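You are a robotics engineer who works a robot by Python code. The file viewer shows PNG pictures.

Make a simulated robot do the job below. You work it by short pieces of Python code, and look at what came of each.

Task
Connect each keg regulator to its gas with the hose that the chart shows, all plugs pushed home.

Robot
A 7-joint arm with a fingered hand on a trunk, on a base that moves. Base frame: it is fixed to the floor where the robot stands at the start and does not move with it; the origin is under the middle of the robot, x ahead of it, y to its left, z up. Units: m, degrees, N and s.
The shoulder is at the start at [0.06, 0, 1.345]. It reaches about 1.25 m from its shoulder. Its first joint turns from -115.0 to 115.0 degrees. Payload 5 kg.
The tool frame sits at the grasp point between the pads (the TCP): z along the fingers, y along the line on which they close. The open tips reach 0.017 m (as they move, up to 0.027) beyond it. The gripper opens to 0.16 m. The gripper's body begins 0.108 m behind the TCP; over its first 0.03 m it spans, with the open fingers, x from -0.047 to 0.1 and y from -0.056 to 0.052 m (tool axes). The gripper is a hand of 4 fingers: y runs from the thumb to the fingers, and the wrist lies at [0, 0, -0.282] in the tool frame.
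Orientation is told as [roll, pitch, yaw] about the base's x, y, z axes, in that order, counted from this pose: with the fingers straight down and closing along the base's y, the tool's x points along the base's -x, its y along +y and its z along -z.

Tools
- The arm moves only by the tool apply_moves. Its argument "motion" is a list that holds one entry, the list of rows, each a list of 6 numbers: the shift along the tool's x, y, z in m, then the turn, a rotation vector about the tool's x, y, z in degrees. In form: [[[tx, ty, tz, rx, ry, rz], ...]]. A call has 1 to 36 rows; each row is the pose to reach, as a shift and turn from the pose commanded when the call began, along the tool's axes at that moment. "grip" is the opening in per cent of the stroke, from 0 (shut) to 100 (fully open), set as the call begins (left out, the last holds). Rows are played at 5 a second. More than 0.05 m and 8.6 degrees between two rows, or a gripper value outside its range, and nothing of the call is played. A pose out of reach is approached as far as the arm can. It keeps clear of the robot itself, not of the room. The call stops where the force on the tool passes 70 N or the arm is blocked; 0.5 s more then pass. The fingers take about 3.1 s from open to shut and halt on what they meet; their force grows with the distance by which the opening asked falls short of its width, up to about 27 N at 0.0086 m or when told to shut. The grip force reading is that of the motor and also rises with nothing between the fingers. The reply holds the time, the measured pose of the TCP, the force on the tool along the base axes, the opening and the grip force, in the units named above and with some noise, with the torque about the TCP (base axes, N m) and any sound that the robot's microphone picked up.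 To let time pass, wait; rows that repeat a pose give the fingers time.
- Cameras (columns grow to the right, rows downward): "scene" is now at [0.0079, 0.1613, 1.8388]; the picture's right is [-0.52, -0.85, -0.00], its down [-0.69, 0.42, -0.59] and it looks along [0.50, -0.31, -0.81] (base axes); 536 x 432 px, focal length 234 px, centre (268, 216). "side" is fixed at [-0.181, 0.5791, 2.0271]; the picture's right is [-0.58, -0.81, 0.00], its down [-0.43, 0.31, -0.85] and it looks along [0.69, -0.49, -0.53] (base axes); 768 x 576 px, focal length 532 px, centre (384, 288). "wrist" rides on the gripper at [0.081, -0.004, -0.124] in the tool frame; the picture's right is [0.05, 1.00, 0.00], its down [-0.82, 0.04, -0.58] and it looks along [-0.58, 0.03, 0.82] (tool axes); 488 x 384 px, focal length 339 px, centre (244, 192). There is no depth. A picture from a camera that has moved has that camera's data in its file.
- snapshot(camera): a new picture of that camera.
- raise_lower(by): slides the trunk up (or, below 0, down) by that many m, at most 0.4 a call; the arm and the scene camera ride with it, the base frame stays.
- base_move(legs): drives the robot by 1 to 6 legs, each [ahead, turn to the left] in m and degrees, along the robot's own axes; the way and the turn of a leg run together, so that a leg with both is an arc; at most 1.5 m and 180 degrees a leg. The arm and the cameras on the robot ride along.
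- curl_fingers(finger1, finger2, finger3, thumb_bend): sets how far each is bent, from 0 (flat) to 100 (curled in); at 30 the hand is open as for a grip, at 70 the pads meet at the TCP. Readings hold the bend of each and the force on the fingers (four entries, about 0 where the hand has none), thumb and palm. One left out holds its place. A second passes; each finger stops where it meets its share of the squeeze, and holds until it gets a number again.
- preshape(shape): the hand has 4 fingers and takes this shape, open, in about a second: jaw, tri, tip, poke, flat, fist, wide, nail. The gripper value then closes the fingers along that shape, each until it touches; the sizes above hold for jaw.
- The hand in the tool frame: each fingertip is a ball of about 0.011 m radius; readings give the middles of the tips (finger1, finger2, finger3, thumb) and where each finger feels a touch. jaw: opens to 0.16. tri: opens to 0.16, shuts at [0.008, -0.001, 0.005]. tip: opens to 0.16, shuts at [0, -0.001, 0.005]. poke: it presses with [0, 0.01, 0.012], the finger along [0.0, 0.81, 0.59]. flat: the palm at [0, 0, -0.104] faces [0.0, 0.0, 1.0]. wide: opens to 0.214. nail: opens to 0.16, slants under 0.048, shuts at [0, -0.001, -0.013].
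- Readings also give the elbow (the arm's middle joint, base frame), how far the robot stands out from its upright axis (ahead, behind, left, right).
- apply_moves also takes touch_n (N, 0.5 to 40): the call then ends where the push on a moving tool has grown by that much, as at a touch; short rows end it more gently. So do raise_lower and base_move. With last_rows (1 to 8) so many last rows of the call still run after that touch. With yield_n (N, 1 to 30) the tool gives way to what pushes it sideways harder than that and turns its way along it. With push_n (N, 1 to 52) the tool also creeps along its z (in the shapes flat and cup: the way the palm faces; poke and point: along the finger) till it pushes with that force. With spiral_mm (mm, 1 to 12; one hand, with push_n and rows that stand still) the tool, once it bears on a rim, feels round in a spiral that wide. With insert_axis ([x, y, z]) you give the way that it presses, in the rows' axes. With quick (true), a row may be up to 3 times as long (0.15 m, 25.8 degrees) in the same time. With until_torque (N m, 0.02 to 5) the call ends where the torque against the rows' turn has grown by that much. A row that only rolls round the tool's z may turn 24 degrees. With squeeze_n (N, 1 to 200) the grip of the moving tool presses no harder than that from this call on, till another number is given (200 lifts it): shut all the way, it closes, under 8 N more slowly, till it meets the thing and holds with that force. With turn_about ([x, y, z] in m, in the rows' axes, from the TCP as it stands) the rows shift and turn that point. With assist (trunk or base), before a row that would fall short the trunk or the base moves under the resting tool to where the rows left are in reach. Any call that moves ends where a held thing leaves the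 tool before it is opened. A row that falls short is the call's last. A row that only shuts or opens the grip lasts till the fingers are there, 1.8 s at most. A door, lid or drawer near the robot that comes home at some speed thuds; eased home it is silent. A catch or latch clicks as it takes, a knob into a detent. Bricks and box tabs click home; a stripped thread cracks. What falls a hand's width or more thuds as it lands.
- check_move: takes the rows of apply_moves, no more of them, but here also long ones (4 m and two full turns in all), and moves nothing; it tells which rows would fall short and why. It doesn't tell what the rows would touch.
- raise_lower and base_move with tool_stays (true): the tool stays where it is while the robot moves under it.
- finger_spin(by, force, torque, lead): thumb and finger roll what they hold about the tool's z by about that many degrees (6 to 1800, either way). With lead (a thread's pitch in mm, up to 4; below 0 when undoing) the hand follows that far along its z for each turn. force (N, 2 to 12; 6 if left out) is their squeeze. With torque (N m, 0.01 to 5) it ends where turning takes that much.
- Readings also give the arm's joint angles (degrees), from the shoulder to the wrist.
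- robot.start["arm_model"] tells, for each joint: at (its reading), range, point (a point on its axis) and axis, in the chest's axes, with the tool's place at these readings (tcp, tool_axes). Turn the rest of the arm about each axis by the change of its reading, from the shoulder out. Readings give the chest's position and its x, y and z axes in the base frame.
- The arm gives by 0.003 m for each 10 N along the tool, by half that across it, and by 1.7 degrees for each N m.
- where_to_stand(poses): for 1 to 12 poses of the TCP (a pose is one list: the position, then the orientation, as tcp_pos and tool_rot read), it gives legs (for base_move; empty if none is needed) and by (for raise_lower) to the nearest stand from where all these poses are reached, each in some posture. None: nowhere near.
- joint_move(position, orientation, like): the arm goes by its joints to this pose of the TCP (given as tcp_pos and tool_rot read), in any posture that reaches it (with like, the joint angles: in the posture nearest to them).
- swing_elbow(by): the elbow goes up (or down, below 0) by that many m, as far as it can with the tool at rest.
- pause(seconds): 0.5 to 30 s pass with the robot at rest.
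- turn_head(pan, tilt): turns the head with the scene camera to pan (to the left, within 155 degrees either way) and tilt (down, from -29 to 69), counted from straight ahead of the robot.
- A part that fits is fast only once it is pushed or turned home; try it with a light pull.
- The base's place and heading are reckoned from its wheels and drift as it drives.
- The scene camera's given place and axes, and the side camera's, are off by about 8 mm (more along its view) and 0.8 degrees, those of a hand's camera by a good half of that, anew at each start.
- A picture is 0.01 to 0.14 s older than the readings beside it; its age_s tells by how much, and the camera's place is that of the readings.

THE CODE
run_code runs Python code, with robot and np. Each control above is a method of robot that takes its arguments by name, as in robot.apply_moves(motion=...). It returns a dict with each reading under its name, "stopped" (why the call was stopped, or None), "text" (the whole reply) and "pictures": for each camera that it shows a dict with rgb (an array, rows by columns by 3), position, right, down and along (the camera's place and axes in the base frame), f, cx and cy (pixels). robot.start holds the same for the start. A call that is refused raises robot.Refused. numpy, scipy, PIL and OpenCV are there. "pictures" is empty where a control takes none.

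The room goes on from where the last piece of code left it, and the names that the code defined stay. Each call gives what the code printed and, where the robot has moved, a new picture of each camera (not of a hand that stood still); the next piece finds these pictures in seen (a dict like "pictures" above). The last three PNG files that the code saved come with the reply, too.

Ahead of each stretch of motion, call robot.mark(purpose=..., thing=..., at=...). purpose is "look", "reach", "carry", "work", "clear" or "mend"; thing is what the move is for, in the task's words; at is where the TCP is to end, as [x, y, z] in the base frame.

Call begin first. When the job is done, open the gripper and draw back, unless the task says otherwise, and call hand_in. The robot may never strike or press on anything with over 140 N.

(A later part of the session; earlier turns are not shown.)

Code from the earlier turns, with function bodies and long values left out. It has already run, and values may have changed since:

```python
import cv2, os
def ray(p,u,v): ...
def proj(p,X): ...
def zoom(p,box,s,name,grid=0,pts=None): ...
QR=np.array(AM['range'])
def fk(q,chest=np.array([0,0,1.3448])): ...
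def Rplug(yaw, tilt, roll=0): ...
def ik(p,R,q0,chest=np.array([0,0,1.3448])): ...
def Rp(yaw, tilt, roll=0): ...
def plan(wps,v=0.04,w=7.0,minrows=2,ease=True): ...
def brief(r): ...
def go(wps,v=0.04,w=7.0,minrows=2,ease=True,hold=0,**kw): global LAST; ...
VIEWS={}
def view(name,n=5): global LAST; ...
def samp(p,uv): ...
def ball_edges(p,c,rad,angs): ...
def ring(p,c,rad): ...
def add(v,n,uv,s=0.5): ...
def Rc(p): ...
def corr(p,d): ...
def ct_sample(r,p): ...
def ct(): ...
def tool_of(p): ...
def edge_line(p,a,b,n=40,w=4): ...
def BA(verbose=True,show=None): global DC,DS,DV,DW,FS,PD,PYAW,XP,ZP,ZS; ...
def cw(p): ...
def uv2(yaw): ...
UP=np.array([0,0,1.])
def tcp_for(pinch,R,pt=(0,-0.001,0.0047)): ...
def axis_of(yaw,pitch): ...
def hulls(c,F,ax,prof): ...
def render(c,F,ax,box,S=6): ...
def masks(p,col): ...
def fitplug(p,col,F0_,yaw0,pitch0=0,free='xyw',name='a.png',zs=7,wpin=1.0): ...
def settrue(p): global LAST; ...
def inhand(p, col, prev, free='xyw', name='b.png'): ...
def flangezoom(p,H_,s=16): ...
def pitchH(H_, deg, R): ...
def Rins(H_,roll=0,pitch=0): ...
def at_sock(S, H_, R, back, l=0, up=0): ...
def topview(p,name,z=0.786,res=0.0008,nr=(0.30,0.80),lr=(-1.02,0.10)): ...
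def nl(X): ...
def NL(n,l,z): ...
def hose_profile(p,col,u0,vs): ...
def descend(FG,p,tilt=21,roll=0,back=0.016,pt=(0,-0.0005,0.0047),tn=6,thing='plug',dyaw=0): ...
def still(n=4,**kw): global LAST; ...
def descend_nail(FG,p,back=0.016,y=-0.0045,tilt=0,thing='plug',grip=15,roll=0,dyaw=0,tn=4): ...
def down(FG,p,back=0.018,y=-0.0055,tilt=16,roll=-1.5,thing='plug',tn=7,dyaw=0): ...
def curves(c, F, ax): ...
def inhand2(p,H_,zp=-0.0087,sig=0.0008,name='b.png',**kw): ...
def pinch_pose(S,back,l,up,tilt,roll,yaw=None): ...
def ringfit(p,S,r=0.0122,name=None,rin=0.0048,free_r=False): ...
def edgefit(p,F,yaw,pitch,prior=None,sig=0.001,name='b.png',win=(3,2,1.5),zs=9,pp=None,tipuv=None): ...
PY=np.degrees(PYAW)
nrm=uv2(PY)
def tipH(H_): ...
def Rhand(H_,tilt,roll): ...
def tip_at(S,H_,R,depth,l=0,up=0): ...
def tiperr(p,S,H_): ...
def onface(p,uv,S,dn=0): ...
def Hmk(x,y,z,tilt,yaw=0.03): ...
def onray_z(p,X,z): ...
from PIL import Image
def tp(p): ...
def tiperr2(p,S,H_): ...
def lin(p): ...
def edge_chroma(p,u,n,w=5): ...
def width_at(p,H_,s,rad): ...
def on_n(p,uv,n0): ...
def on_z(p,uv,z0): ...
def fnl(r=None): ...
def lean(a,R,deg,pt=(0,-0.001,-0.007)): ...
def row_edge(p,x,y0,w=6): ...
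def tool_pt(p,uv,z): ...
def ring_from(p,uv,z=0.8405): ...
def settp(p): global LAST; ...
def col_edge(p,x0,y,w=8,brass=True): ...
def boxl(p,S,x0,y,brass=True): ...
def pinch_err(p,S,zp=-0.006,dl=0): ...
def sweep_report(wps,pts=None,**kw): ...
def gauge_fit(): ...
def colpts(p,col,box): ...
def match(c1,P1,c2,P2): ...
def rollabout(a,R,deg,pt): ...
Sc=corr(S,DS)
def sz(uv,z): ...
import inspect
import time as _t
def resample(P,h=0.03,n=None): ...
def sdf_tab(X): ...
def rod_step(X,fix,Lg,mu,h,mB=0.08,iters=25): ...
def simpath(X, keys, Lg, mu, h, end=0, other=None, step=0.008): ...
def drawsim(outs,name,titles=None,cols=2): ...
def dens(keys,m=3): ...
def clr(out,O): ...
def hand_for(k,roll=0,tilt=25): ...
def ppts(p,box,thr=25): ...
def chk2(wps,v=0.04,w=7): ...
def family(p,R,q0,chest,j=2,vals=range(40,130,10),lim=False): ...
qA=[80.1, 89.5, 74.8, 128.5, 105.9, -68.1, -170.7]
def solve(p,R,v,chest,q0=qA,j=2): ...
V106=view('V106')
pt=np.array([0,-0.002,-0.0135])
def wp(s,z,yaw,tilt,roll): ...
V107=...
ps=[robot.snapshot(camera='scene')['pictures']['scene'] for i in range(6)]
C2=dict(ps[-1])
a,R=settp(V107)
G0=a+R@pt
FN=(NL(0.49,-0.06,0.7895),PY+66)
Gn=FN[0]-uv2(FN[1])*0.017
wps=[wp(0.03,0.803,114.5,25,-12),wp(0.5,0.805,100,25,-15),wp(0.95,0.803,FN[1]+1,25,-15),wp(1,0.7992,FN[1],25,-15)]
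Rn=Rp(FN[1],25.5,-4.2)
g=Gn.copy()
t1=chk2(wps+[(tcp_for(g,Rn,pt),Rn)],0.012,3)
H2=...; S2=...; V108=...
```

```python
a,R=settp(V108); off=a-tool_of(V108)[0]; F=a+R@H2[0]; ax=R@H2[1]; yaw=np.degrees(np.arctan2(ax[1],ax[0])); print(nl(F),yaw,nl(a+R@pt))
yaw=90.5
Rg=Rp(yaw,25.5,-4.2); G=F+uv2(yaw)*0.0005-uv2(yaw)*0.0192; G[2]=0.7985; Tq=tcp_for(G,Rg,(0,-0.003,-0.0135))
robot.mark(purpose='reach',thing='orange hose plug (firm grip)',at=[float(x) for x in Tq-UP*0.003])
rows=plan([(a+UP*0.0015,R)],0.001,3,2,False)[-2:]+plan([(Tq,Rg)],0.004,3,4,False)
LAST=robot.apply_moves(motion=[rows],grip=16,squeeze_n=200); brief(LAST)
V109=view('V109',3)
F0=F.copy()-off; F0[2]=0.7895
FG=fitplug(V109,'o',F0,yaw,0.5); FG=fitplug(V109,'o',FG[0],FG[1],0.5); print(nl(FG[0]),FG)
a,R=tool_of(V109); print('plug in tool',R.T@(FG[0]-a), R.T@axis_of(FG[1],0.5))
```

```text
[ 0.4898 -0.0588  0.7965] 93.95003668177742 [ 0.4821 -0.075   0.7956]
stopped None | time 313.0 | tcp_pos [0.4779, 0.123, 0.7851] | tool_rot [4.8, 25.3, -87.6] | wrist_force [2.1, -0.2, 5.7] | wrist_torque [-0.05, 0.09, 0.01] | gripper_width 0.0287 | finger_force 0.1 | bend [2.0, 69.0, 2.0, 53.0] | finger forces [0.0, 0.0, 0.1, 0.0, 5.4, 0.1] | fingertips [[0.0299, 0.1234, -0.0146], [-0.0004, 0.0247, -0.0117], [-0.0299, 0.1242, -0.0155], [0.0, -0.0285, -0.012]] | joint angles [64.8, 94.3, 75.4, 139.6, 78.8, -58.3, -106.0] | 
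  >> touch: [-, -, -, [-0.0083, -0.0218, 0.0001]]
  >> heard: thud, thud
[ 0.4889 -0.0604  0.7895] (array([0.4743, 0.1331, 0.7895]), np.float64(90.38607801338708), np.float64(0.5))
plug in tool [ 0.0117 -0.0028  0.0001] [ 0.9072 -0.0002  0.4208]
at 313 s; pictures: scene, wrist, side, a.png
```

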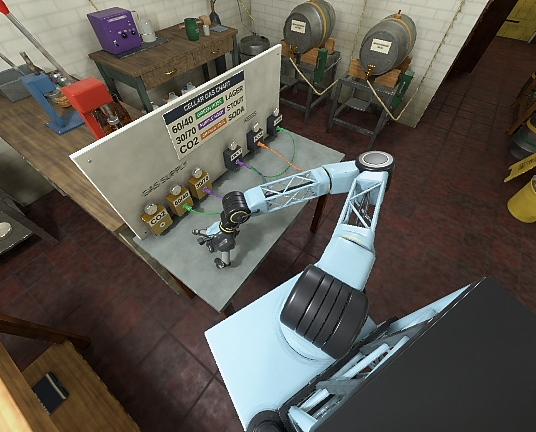

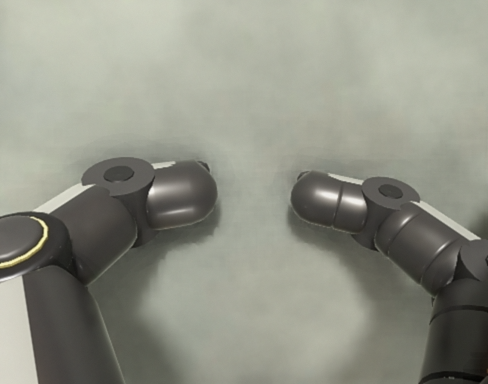

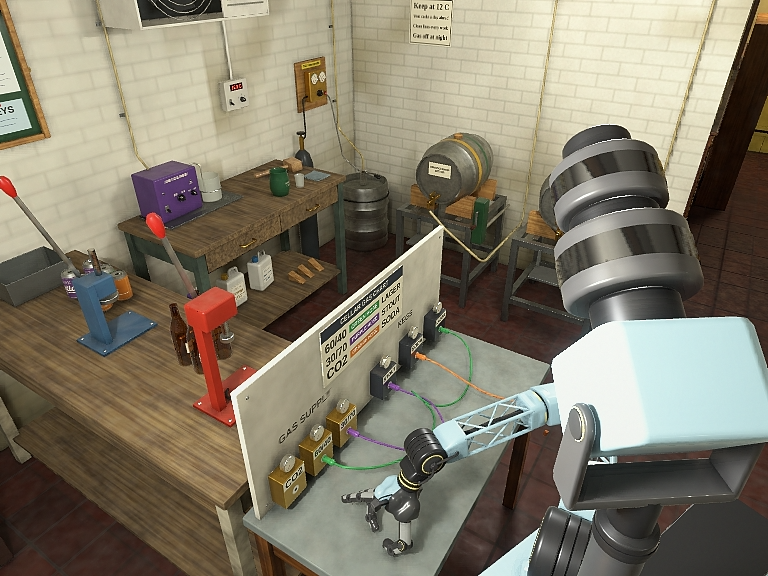

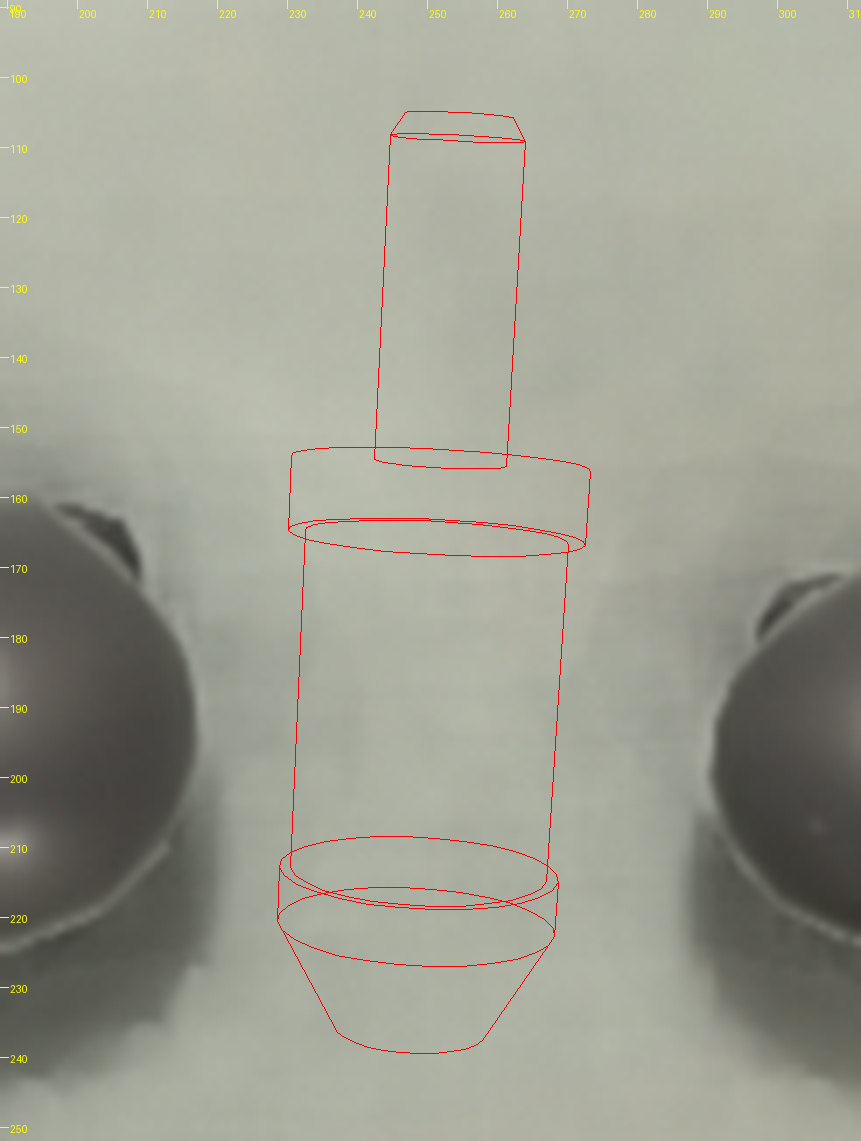

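```python
S2=dict(Sc); S2['rgb']=np.mean([robot.snapshot(camera='side')['pictures']['side']['rgb'].astype(float) for i in range(5)],0)
ps=[robot.snapshot(camera='scene')['pictures']['scene'] for i in range(6)]
C2=dict(ps[-1]); C2['rgb']=np.mean([p['rgb'].astype(float) for p in ps],0)
zoom(S2,(390,320,610,576),4.2,'a.png',20)
zoom(C2,(220,120,400,300),6,'b.png',10)
print(LAST['text'])
for z in (0.78,0.6,0.4,0.2,0.0): print(z,proj(C2,NL(0.28,-0.65,z)),proj(S2,NL(0.28,-0.65,z)))
```

```text
time: 313.0
tcp_pos: [0.4779, 0.123, 0.7851]
tool_rot: [4.8, 25.3, -87.6]
wrist_force: [2.1, -0.2, 5.7]
wrist_torque: [-0.05, 0.09, 0.01]
gripper_width: 0.0287
finger_force: 0.1
shape: nail
bend: [2.0, 69.0, 2.0, 53.0]
finger forces: [0.0, 0.0, 0.1, 0.0, 5.4, 0.1]
fingertips: [[0.0299, 0.1234, -0.0146], [-0.0004, 0.0247, -0.0117], [-0.0299, 0.1242, -0.0155], [0.0, -0.0285, -0.012]]
touch: [-, -, -, [-0.0083, -0.0218, 0.0001]]
joint angles: [64.8, 94.3, 75.4, 139.6, 78.8, -58.3, -106.0]
elbow: [0.3088, -0.4318, 1.1015]
joints allow a turn about the tool's z of: [120.0, -70.0]
trunk travel left (down, up): [-0.502, 0.488]
robot x, y, heading: [0.0039, 0.0009, -0.2]
stands out: [0.617, 0.31, 0.35, 0.509]
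chest position: [-0.0001, 0.0006, 1.1464]
chest axes: [[1.0, 0.0, 0.0], [0.0, 1.0, 0.0002], [0.0, -0.0002, 1.0]]
head pan, tilt: [-31.6, 53.7]
heard: thud, thud
0.78 [327.8067 193.5258] [534.1761 426.5834]
0.6 [321.1001 215.328 ] [525.8496 465.2597]
0.4 [315.217  234.4532] [517.599  503.5836]
0.2 [310.5074 249.7632] [510.2376 537.7778]
0.0 [306.6522 262.2961] [503.6288 568.4756]
at 317 s; pictures: a.png, b.png
```

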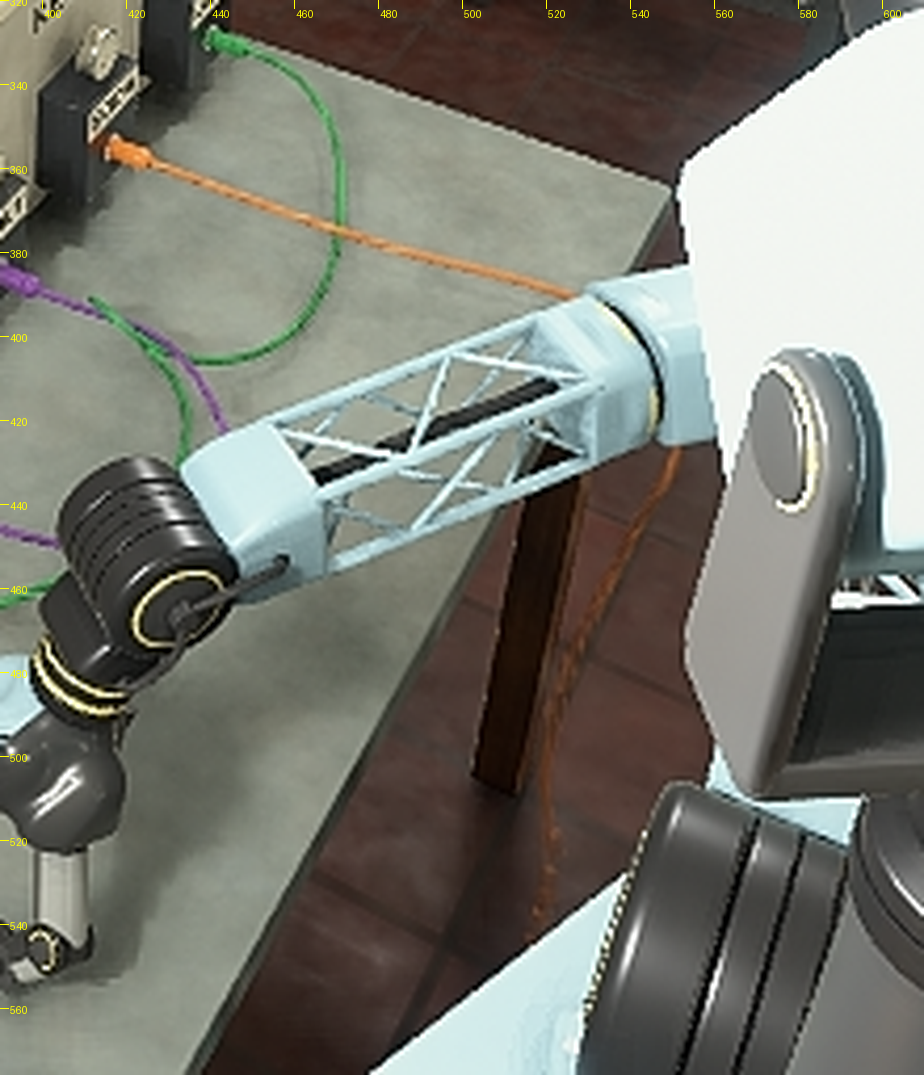

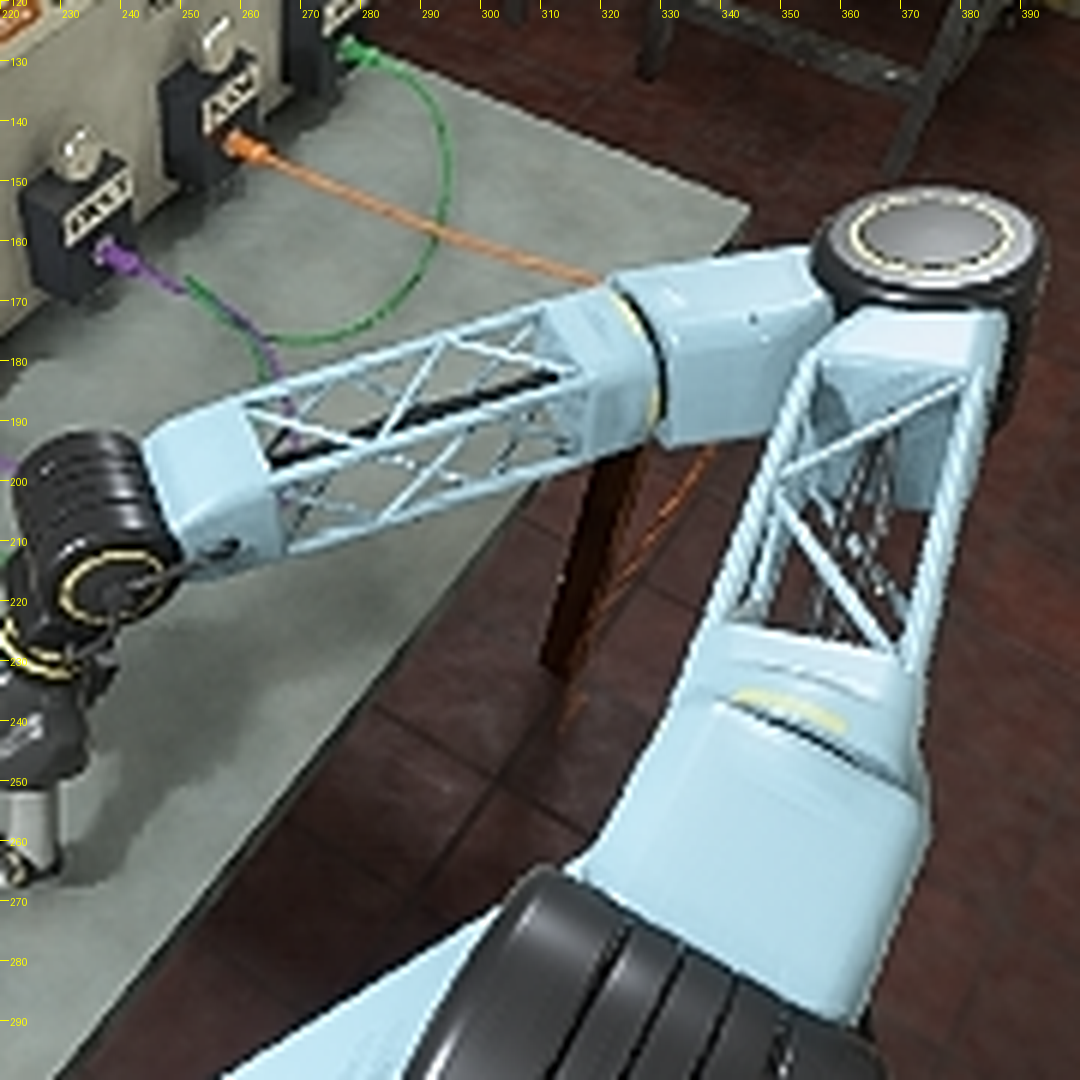

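```python
ims=[];SW=[]
for i in range(6):
    r=robot.snapshot(camera='side'); p=dict(Sc); p['rgb']=r['pictures']['side']['rgb']; 
    r2=robot.snapshot(camera='scene'); q=r2['pictures']['scene']; SW.append((p,q)); print(r.get('time'))
    g=lambda x:dict(x,rgb=255*(np.asarray(x['rgb'],float)/255)**0.6)
    ims.append(np.vstack([np.array(zoom(g(p),(480,420,560,576),3,None,20)),np.array(zoom(g(q),(290,185,350,275),4,None,20))]))
    _t.sleep(0.25)
Image.fromarray(np.hstack(ims)).save('a.png')
```

```text
None
None
None
None
None
None
at 319 s; pictures: a.png
```

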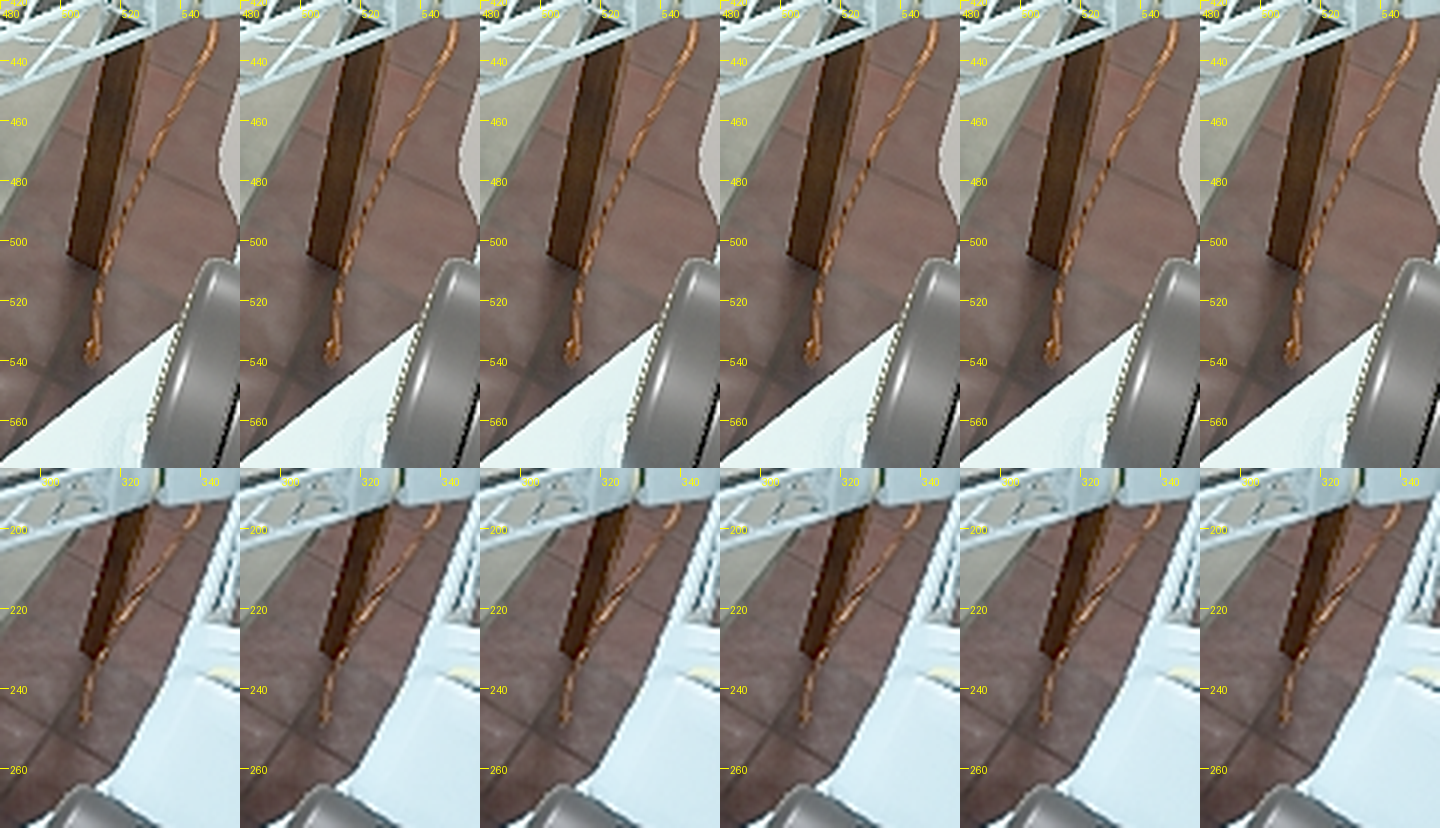

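```python
def hit(c,uv,z): o,d=ray(c,*uv); return nl(o+d*(z-o[2])/d[2]).round(3)
q=SW[-1][1]
for z in (0,0.05,0.1,0.15,0.2,0.3): print(z,hit(Sc,(510.5,537),z),hit(q,(311,247.5),z))
print('edge',hit(Sc,(528,392),0.785),hit(q,(322,167.5),0.785))
print('corner',hit(Sc,(550,364.5),0.7805),hit(q,(345,154.5),0.7805))
print('leg foot',hit(Sc,(512.5,509),0),hit(q,(314.5,233),0), hit(Sc,(502.5,505),0),hit(q,(310,230),0))
for z in (0.75,0.7,0.65,0.6): print(z,hit(Sc,(551,429),z),hit(q,(338.5,195),z))
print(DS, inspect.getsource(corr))
```

```text
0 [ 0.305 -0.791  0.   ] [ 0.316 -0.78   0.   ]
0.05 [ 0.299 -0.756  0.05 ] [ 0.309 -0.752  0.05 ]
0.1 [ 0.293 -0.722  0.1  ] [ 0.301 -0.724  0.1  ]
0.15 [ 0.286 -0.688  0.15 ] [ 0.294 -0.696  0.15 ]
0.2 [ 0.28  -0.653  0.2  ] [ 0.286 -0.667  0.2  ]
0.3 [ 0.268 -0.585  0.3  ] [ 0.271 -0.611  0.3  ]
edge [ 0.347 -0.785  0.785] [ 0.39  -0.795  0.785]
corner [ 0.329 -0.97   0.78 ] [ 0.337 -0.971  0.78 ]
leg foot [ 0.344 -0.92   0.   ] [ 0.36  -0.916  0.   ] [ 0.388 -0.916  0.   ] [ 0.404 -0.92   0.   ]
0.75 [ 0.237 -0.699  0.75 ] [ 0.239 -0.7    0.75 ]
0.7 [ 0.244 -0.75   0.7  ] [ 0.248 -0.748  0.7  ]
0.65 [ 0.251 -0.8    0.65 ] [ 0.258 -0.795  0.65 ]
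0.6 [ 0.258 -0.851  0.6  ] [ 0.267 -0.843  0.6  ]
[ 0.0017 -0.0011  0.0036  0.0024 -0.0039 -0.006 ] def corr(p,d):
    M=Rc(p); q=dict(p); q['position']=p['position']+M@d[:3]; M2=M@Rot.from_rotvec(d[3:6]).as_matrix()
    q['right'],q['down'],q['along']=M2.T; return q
at 319 s; pictures: none, as the robot has not moved
```

```python
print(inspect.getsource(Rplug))
PB=NL(0.298,-0.745,0.075); print(PB)
def Rhang(psi,t,up=True):
    c,s=np.cos(np.radians(psi)),np.sin(np.radians(psi)); ct_,st=np.cos(np.radians(t)),np.sin(np.radians(t))
    z=np.array([c*ct_,s*ct_,-st]); x=np.array([c*st,s*st,ct_])*(1 if up else -1); return np.c_[x,np.cross(z,x),z]
def postures(p,R,chz,n=60,seed=0):
    rng=np.random.default_rng(seed); out=[]; ch=np.array([0,0,chz])
    for i in range(n):
        q,e=ik(p,R,rng.uniform(QR[:,0],QR[:,1]),ch)
        if e<0.02: out.append(q)
    return np.array(out)
def fam2(p,R,chz,vals,q0):
    ch=np.array([0,0,chz]); q=np.array(q0,float)
    for v in vals:
        q,el=solve(p,R,v,ch,q); wr=lambda a:(a+180)%360-180
        qq=q.copy(); qq[4]=wr(qq[4]); qq[6]=wr(qq[6])
        print(' ',np.round(qq).astype(int),'flip',np.round([wr(qq[4]+180),-qq[5],wr(qq[6]+180)]).astype(int),'elbow nlz',nl(el).round(2))
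for psi in (-49,-20):
  for chz in (0.65,0.75):
    print('hang x up psi',psi,'chest',chz); fam2(PB,Rhang(psi,22),chz,(20,35,50,65,80),[80,120,40,90,0,30,0])
SC=NL(0.727,-0.041,0.8405)
for nm,Rq in [('Rplug',Rplug(PY,20,0)),('Rplug roll+10',Rplug(PY,20,10)),('Rp',Rp(PY,25,-42.5))]:
    print(nm); fam2(SC-nrm*0.015,Rq,1.147,(50,65,80),qA)
```

```text
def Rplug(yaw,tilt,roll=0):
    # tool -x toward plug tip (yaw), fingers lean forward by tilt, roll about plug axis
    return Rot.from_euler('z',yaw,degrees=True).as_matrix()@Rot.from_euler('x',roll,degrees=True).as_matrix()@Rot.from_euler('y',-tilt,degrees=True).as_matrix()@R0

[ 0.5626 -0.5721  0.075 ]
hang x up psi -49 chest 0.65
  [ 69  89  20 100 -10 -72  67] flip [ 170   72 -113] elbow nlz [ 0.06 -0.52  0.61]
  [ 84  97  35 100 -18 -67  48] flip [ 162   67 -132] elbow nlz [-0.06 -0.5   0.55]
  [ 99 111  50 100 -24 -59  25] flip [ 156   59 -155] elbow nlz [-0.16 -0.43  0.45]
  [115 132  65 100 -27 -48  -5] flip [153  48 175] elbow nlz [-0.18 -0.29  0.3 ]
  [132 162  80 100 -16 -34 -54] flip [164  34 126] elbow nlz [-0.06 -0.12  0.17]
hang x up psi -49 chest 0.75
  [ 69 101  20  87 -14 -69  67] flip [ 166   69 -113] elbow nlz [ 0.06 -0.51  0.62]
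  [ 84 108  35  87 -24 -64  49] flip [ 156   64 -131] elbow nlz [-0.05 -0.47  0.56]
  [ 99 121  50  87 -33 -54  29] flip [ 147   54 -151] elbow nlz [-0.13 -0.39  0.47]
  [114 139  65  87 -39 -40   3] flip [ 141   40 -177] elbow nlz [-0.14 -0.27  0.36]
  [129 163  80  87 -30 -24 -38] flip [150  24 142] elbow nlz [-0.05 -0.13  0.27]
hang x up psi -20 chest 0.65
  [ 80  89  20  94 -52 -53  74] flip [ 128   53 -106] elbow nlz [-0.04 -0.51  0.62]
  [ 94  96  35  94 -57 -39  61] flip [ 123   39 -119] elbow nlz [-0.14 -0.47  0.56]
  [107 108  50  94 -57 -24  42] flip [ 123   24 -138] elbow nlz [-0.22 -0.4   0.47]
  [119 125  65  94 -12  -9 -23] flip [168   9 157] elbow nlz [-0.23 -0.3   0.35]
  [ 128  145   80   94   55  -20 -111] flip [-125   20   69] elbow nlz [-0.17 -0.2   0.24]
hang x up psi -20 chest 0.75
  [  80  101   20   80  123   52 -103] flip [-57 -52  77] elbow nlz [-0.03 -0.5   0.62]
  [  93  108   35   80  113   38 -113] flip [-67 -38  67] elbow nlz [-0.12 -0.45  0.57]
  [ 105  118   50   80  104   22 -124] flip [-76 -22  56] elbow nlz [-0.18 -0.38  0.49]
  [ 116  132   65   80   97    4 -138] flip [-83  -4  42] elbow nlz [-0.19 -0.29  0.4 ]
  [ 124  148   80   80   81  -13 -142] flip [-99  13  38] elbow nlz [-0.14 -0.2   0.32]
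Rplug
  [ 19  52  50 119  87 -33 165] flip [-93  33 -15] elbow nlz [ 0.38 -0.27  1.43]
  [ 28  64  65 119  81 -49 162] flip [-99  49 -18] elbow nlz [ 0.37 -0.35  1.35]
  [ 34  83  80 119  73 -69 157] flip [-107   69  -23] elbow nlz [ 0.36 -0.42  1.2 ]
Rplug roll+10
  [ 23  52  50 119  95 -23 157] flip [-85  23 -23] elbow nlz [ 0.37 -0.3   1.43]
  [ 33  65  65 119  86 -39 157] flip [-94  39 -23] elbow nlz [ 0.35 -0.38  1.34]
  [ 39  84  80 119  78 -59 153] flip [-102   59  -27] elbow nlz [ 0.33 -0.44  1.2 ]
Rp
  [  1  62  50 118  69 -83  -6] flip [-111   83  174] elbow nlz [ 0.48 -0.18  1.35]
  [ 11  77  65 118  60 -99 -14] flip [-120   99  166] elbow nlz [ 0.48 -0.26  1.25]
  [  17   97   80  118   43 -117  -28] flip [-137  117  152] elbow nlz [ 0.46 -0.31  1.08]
at 319 s; pictures: none, as the robot has not moved
```

```python
ks=[k for k in VIEWS if k.startswith('v')]; print(ks)
sel=ks[:36]
ims=[]
for k in sel:
    im=np.array(Image.fromarray(np.clip(VIEWS[k]['rgb'],0,255).astype(np.uint8)).resize((244,192))); cv2.putText(im,k,(3,15),0,0.6,(255,0,0),2); ims.append(im)
while len(ims)%6: ims.append(ims[0]*0)
Image.fromarray(np.vstack([np.hstack(ims[i:i+6]) for i in range(0,len(ims),6)])).save('a.png')
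```

```text
['v0', 'v1', 'v2', 'v3', 'v4', 'v5', 'v6', 'v7', 'v8', 'v9', 'v10', 'v11', 'v12', 'v13', 'v14', 'v15', 'v16', 'v17', 'v18', 'v19', 'v20', 'v21', 'v22', 'v23', 'v24', 'v25', 'v26', 'v27', 'v28', 'v29', 'v30', 'v31', 'v32', 'v33', 'v34', 'v35', 'v36', 'v37', 'v38', 'v39']
at 319 s; pictures: a.png
```

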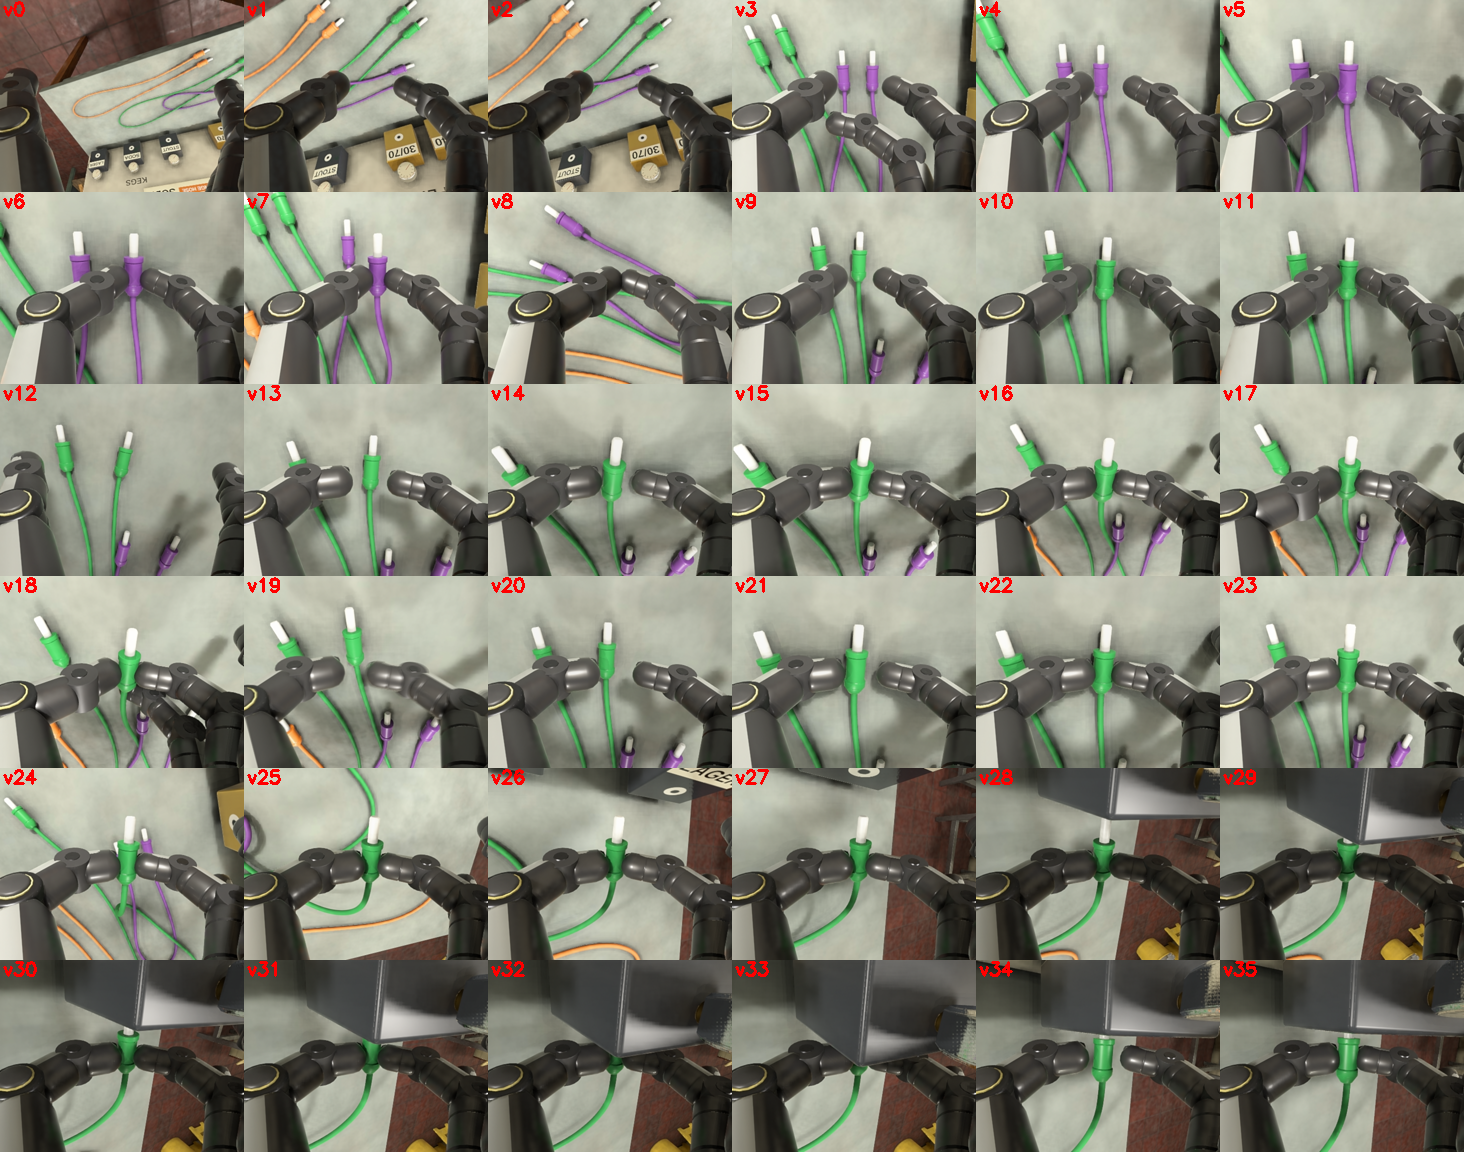

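```python
q=C2
def hitb(c,uv,z): o,d=ray(c,*uv); X=o+d*(z-o[2])/d[2]; return X.round(3),nl(X).round(3)
for z in (1.1,1.05,1.0,0.95,0.9,0.8):
    print(z,'scene corner',*hitb(q,(205,333),z),'edge pt',*hitb(q,(305,271),z),'side edge',*hitb(Sc,(477,575),z),*hitb(Sc,(537,529),z))
st=robot.start['pictures']
im0=Image.fromarray(st['scene']['rgb']).resize((804,648)); im1=Image.fromarray(np.clip(C2['rgb'],0,255).astype(np.uint8)).resize((804,648))
Image.fromarray(np.hstack([np.array(im0),np.array(im1)])).save('a.png'); Image.fromarray(st['side']['rgb']).save('b.png')
print(robot.start['text'])
```

```text
1.1 scene corner [0.156 0.225 1.1  ] [0.231 0.148 1.1  ] edge pt [ 0.157 -0.036  1.1  ] [ 0.131 -0.094  1.1  ] side edge [0.154 0.135 1.1  ] [0.195 0.065 1.1  ] [ 0.153 -0.021  1.1  ] [ 0.133 -0.078  1.1  ]
1.05 scene corner [0.17  0.231 1.05 ] [0.246 0.148 1.05 ] edge pt [ 0.17  -0.054  1.05 ] [ 0.136 -0.116  1.05 ] side edge [0.172 0.111 1.05 ] [0.202 0.036 1.05 ] [ 0.171 -0.053  1.05 ] [ 0.137 -0.115  1.05 ]
1.0 scene corner [0.183 0.237 1.   ] [0.261 0.148 1.   ] edge pt [ 0.184 -0.073  1.   ] [ 0.142 -0.138  1.   ] side edge [0.19  0.087 1.   ] [0.209 0.007 1.   ] [ 0.189 -0.085  1.   ] [ 0.142 -0.151  1.   ]
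0.95 scene corner [0.197 0.243 0.95 ] [0.276 0.148 0.95 ] edge pt [ 0.198 -0.091  0.95 ] [ 0.147 -0.16   0.95 ] side edge [0.208 0.064 0.95 ] [ 0.217 -0.022  0.95 ] [ 0.207 -0.117  0.95 ] [ 0.146 -0.188  0.95 ]
0.9 scene corner [0.211 0.249 0.9  ] [0.291 0.148 0.9  ] edge pt [ 0.212 -0.109  0.9  ] [ 0.153 -0.183  0.9  ] side edge [0.226 0.04  0.9  ] [ 0.224 -0.051  0.9  ] [ 0.225 -0.149  0.9  ] [ 0.15  -0.225  0.9  ]
0.8 scene corner [0.238 0.261 0.8  ] [0.32  0.148 0.8  ] edge pt [ 0.239 -0.146  0.8  ] [ 0.164 -0.227  0.8  ] side edge [ 0.262 -0.008  0.8  ] [ 0.239 -0.109  0.8  ] [ 0.261 -0.214  0.8  ] [ 0.158 -0.298  0.8  ]
time: 0.0
tcp_pos: [0.3316, -0.4263, 1.2342]
tool_rot: [0.0, 0.0, 0.0]
wrist_force: [0.1, 0.9, -0.2]
wrist_torque: [0.01, -0.01, -0.02]
gripper_width: 0.1599
finger_force: 0.1
shape: jaw
bend: [30.0, 30.0, 30.0, 30.0]
finger forces: [0.0, 0.1, 0.0, 0.1, 0.0, 0.1]
fingertips: [[0.0299, 0.0901, 0.0064], [-0.0001, 0.0899, 0.0071], [-0.0303, 0.0894, 0.0072], [0.0002, -0.0913, 0.004]]
joint angles: [88.1, 15.7, 34.6, 123.1, -12.7, 44.5, -135.4]
elbow: [0.0878, -0.1689, 1.8144]
trunk travel left (down, up): [-0.7, 0.29]
robot x, y, heading: [0.0039, 0.0009, -0.2]
stands out: [0.4, 0.31, 0.35, 0.535]
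chest position: [0.0, -0.0005, 1.3448]
chest axes: [[1.0, 0.0, 0.0], [0.0, 1.0, 0.0001], [0.0, -0.0001, 1.0]]
head pan, tilt: [-31.6, 53.7]
at 319 s; pictures: a.png, b.png
```

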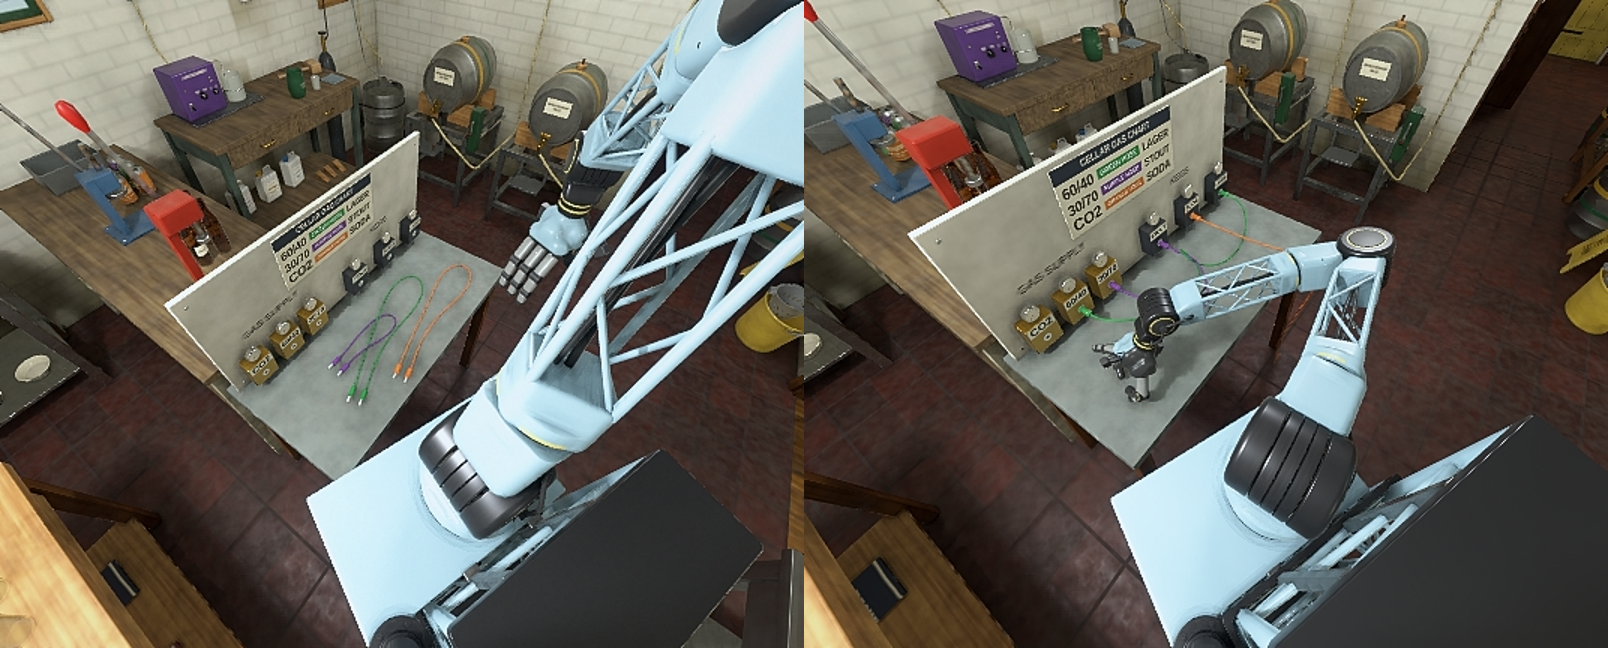

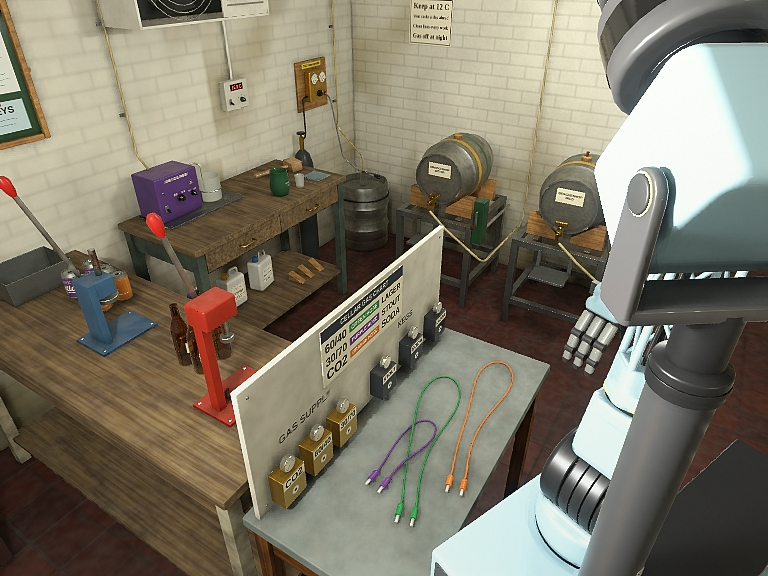

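```python
a,R=settp(V109)
PSI=-42.; RH=Rp(PSI,69); print(np.abs(RH-Rhang(PSI,21)).max())
wpsM=[(a+UP*0.04,Rp(88,23,-3)),(NL(0.45,-0.27,0.91),Rp(66,18,0)),(NL(0.33,-0.47,0.92),Rp(22,22,0)),(NL(0.20,-0.58,0.84),Rp(-22,40)),(NL(0.18,-0.585,0.70),Rp(-38,58)),(NL(0.19,-0.585,0.58),RH)]
print(chk2(wpsM,0.04,7.5), len(plan(wpsM,0.04,7.5)))
PTM=np.array([[0.03,0.125,-0.015],[-0.03,0.125,-0.015],[0,-0.025,-0.014],[0,-0.1,-0.065],[0.1,0,-0.133],[0,0,-0.282]])
sweep_report(wpsM,PTM,v=0.04,w=7.5)
```

```text
1.1102230246251565e-16
every row is in reach 28
[ 610 -100  834] [ 590 -151  809] [462 -66 811] [382 -55 853] [493 -34 962] [ 427 -173 1056]
[ 609 -104  858] [ 587 -154  835] [463 -65 838] [384 -51 881] [498 -31 988] [ 430 -165 1086]
[ 606 -124  879] [ 580 -173  857] [462 -76 861] [385 -56 905] [ 502  -44 1010] [ 426 -172 1110]
[ 600 -163  898] [ 571 -210  876] [ 459 -105  881] [385 -80 927] [ 504  -74 1029] [ 422 -197 1132]
[ 591 -212  913] [ 558 -257  892] [ 454 -145  898] [ 383 -114  945] [ 503 -116 1045] [ 415 -232 1150]
[ 579 -266  924] [ 543 -309  904] [ 447 -190  911] [ 378 -154  959] [ 500 -163 1057] [ 406 -272 1164]
[ 564 -317  931] [ 525 -357  912] [ 437 -232  920] [ 372 -191  968] [ 494 -208 1065] [ 395 -310 1174]
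[ 544 -362  935] [ 501 -399  916] [ 425 -266  924] [ 364 -220  973] [ 485 -247 1069] [ 377 -340 1179]
[ 516 -409  938] [ 469 -440  919] [ 410 -299  927] [ 355 -245  975] [ 470 -288 1072] [ 351 -367 1181]
[ 484 -455  941] [ 433 -480  921] [ 392 -333  929] [ 344 -273  977] [ 452 -330 1075] [ 322 -393 1182]
[ 449 -499  943] [ 396 -517  922] [ 374 -366  931] [ 332 -301  978] [ 431 -371 1077] [ 294 -418 1182]
[ 413 -539  944] [ 358 -550  923] [ 355 -398  932] [ 322 -328  979] [ 410 -411 1079] [ 266 -440 1183]
[ 377 -573  945] [ 321 -578  923] [ 337 -426  933] [ 312 -353  980] [ 388 -447 1080] [ 241 -458 1182]
[ 342 -602  946] [ 287 -599  923] [ 321 -451  933] [ 304 -375  979] [ 366 -477 1081] [ 217 -470 1180]
[ 305 -626  945] [ 252 -617  919] [ 302 -474  928] [ 293 -395  973] [ 338 -502 1079] [ 186 -476 1171]
[ 266 -646  939] [ 215 -633  911] [ 282 -495  920] [ 279 -416  963] [ 307 -524 1072] [ 155 -479 1157]
[ 226 -663  928] [ 179 -644  898] [ 260 -516  908] [ 265 -435  949] [ 275 -544 1062] [ 126 -479 1138]
[ 189 -675  914] [ 145 -651  881] [ 241 -533  892] [ 253 -453  933] [ 245 -559 1048] [ 102 -476 1116]
[ 155 -681  897] [ 116 -653  861] [ 224 -546  875] [ 244 -467  915] [ 219 -570 1031] [  83 -469 1091]
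[ 128 -680  877] [  94 -649  839] [ 213 -554  857] [ 241 -477  896] [ 199 -574 1012] [  73 -457 1064]
[ 110 -674  854] [  80 -642  813] [ 207 -558  832] [ 239 -481  869] [ 183 -567  987] [  65 -437 1027]
[  94 -667  818] [  69 -636  774] [ 201 -560  794] [ 237 -483  827] [ 169 -557  948] [  60 -416  972]
[  81 -658  775] [  61 -629  727] [ 197 -561  749] [ 237 -486  779] [ 157 -545  901] [  58 -396  910]
[  72 -649  732] [  57 -621  682] [ 196 -562  706] [ 240 -488  733] [ 151 -533  854] [  63 -376  848]
[  71 -645  694] [  58 -620  642] [ 197 -563  667] [ 242 -488  692] [ 149 -524  812] [  65 -366  795]
[  72 -641  656] [  60 -618  602] [ 200 -563  628] [ 247 -488  650] [ 149 -515  769] [  69 -357  741]
[  74 -637  627] [  64 -617  571] [ 205 -563  599] [ 252 -488  618] [ 151 -508  736] [  74 -350  700]
[  76 -635  613] [  66 -616  557] [ 207 -563  585] [ 255 -487  603] [ 152 -505  721] [  78 -347  681]
at 319 s; pictures: scene, wrist, side
```

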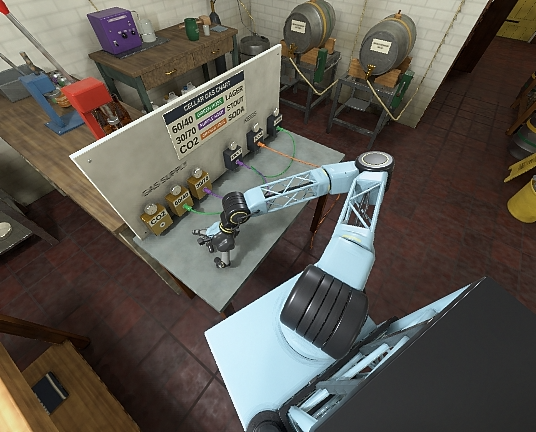

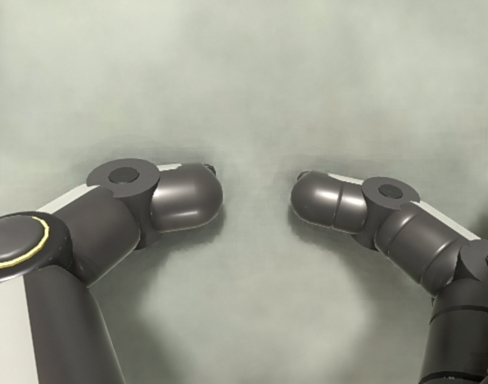

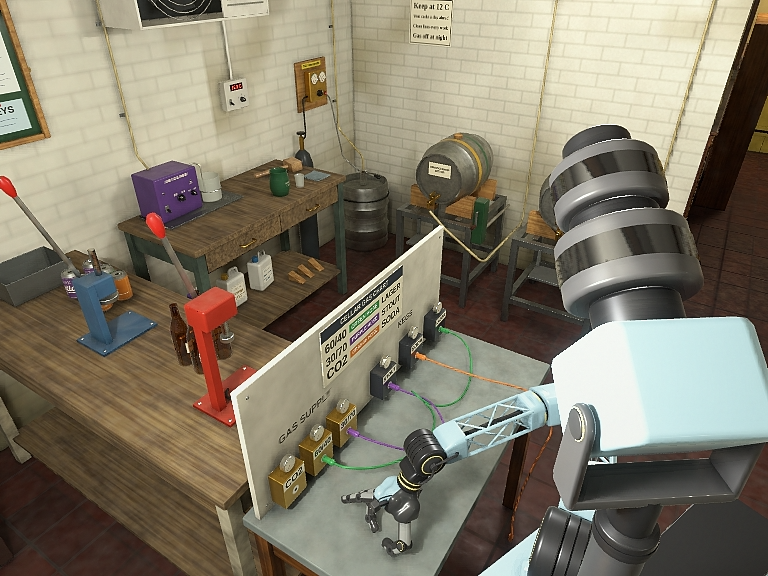

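```python
wpsM=wpsM[:3]+[(NL(0.20,-0.59,0.84),Rp(-22,40)),(NL(0.185,-0.615,0.72),Rp(-38,58)),(NL(0.20,-0.63,0.62),RH)]
t1=chk2(wpsM,0.04,7.5); print(t1)
if t1.startswith('every'):
    robot.mark(purpose='mend',thing='orange hose plug that slid off the table and hangs at the floor',at=[float(x) for x in PB])
    go(wpsM,v=0.04,w=7.5); print(LAST['elbow'],nl(np.array(LAST['elbow'])))
    V110=view('V110',2)
```

```text
every row is in reach
stopped None | time 330.8 | tcp_pos [0.4278, -0.5022, 0.6156] | tool_rot [-1.1, 69.1, 136.8] | wrist_force [-0.5, 0.4, 0.1] | wrist_torque [0.02, -0.02, 0.02] | gripper_width 0.027 | finger_force 0.1 | bend [2.0, 69.0, 2.0, 54.0] | finger forces [0.0, 0.0, 0.0, 0.0, 0.0, 0.0] | fingertips [[0.0299, 0.1234, -0.0146], [-0.0004, 0.0247, -0.0117], [-0.0305, 0.1253, -0.0155], [-0.0005, -0.0259, -0.0141]] | joint angles [69.2, 83.6, 5.5, 118.5, 157.6, 87.0, -103.9] | 
[0.2425, -0.466, 1.1576] [ 0.0437 -0.5235  1.1576]
at 331 s; pictures: scene, wrist, side
```

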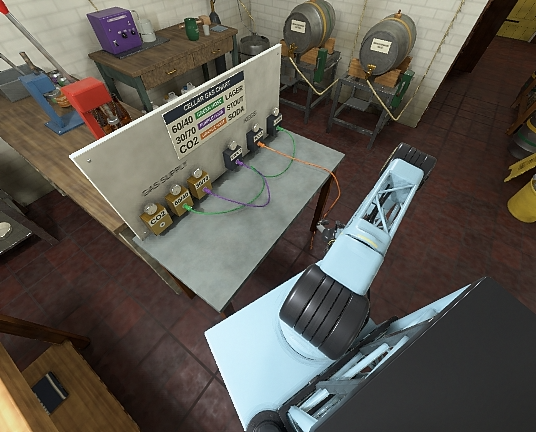

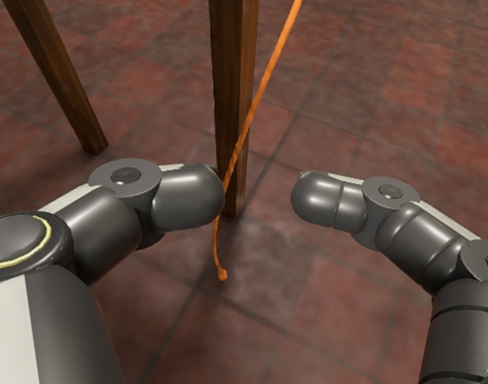

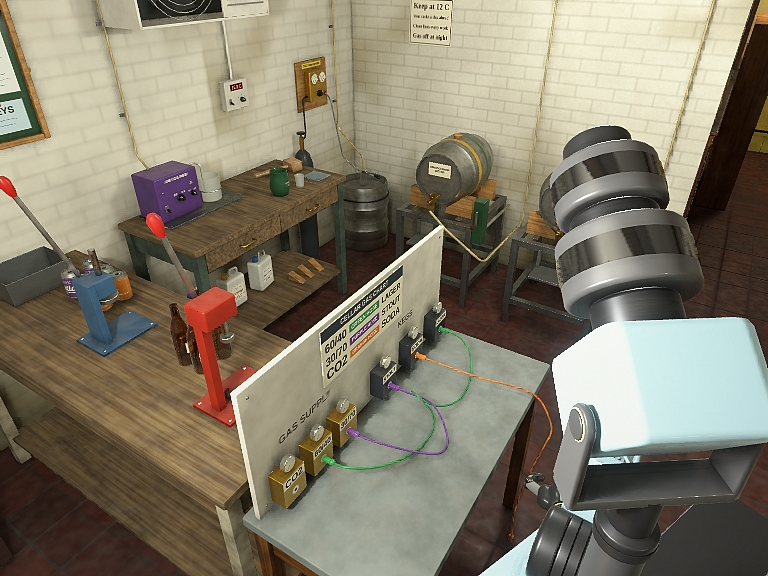

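```python
def tri(obs):
    A=np.zeros((3,3));b=np.zeros(3)
    for c,uv in obs:
        o,d=ray(c,*uv); d=d/np.linalg.norm(d); M=np.eye(3)-np.outer(d,d); A+=M; b+=M@o
    X=np.linalg.solve(A,b); return X,[np.round(proj(c,X)-uv,1) for c,uv in obs]
V110=view('V110',3)
S2=dict(Sc); S2['rgb']=np.mean([robot.snapshot(camera='side')['pictures']['side']['rgb'].astype(float) for i in range(3)],0)
g=lambda x:dict(x,rgb=255*(np.asarray(x['rgb'],float)/255)**0.7)
zoom(g(V110),(190,220,260,300),11,'a.png',10); zoom(g(S2),(490,500,540,555),14,'b.png',5)
X,res=tri([(cw(V110),(222.5,274)),(Sc,(511,537))]); print(X,nl(X),res)
q=np.array(LAST['joint angles']); print([nl(p).round(3) for p in fk(q,np.array([0,0,0.747]))[2]])
```

```text
[ 0.5643 -0.5821  0.0535] [ 0.2958 -0.7549  0.0535] [array([-0.3, -0.2]), array([0.1, 0.1])]
[array([ 0.055, -0.023,  0.647]), array([ 0.055, -0.023,  0.747]), array([ 0.05 , -0.172,  0.764]), array([ 0.043, -0.524,  0.76 ]), array([ 0.058, -0.509,  0.608]), array([ 0.088, -0.392,  0.319]), array([ 0.116, -0.451,  0.294])]
at 331 s; pictures: a.png, b.png
```

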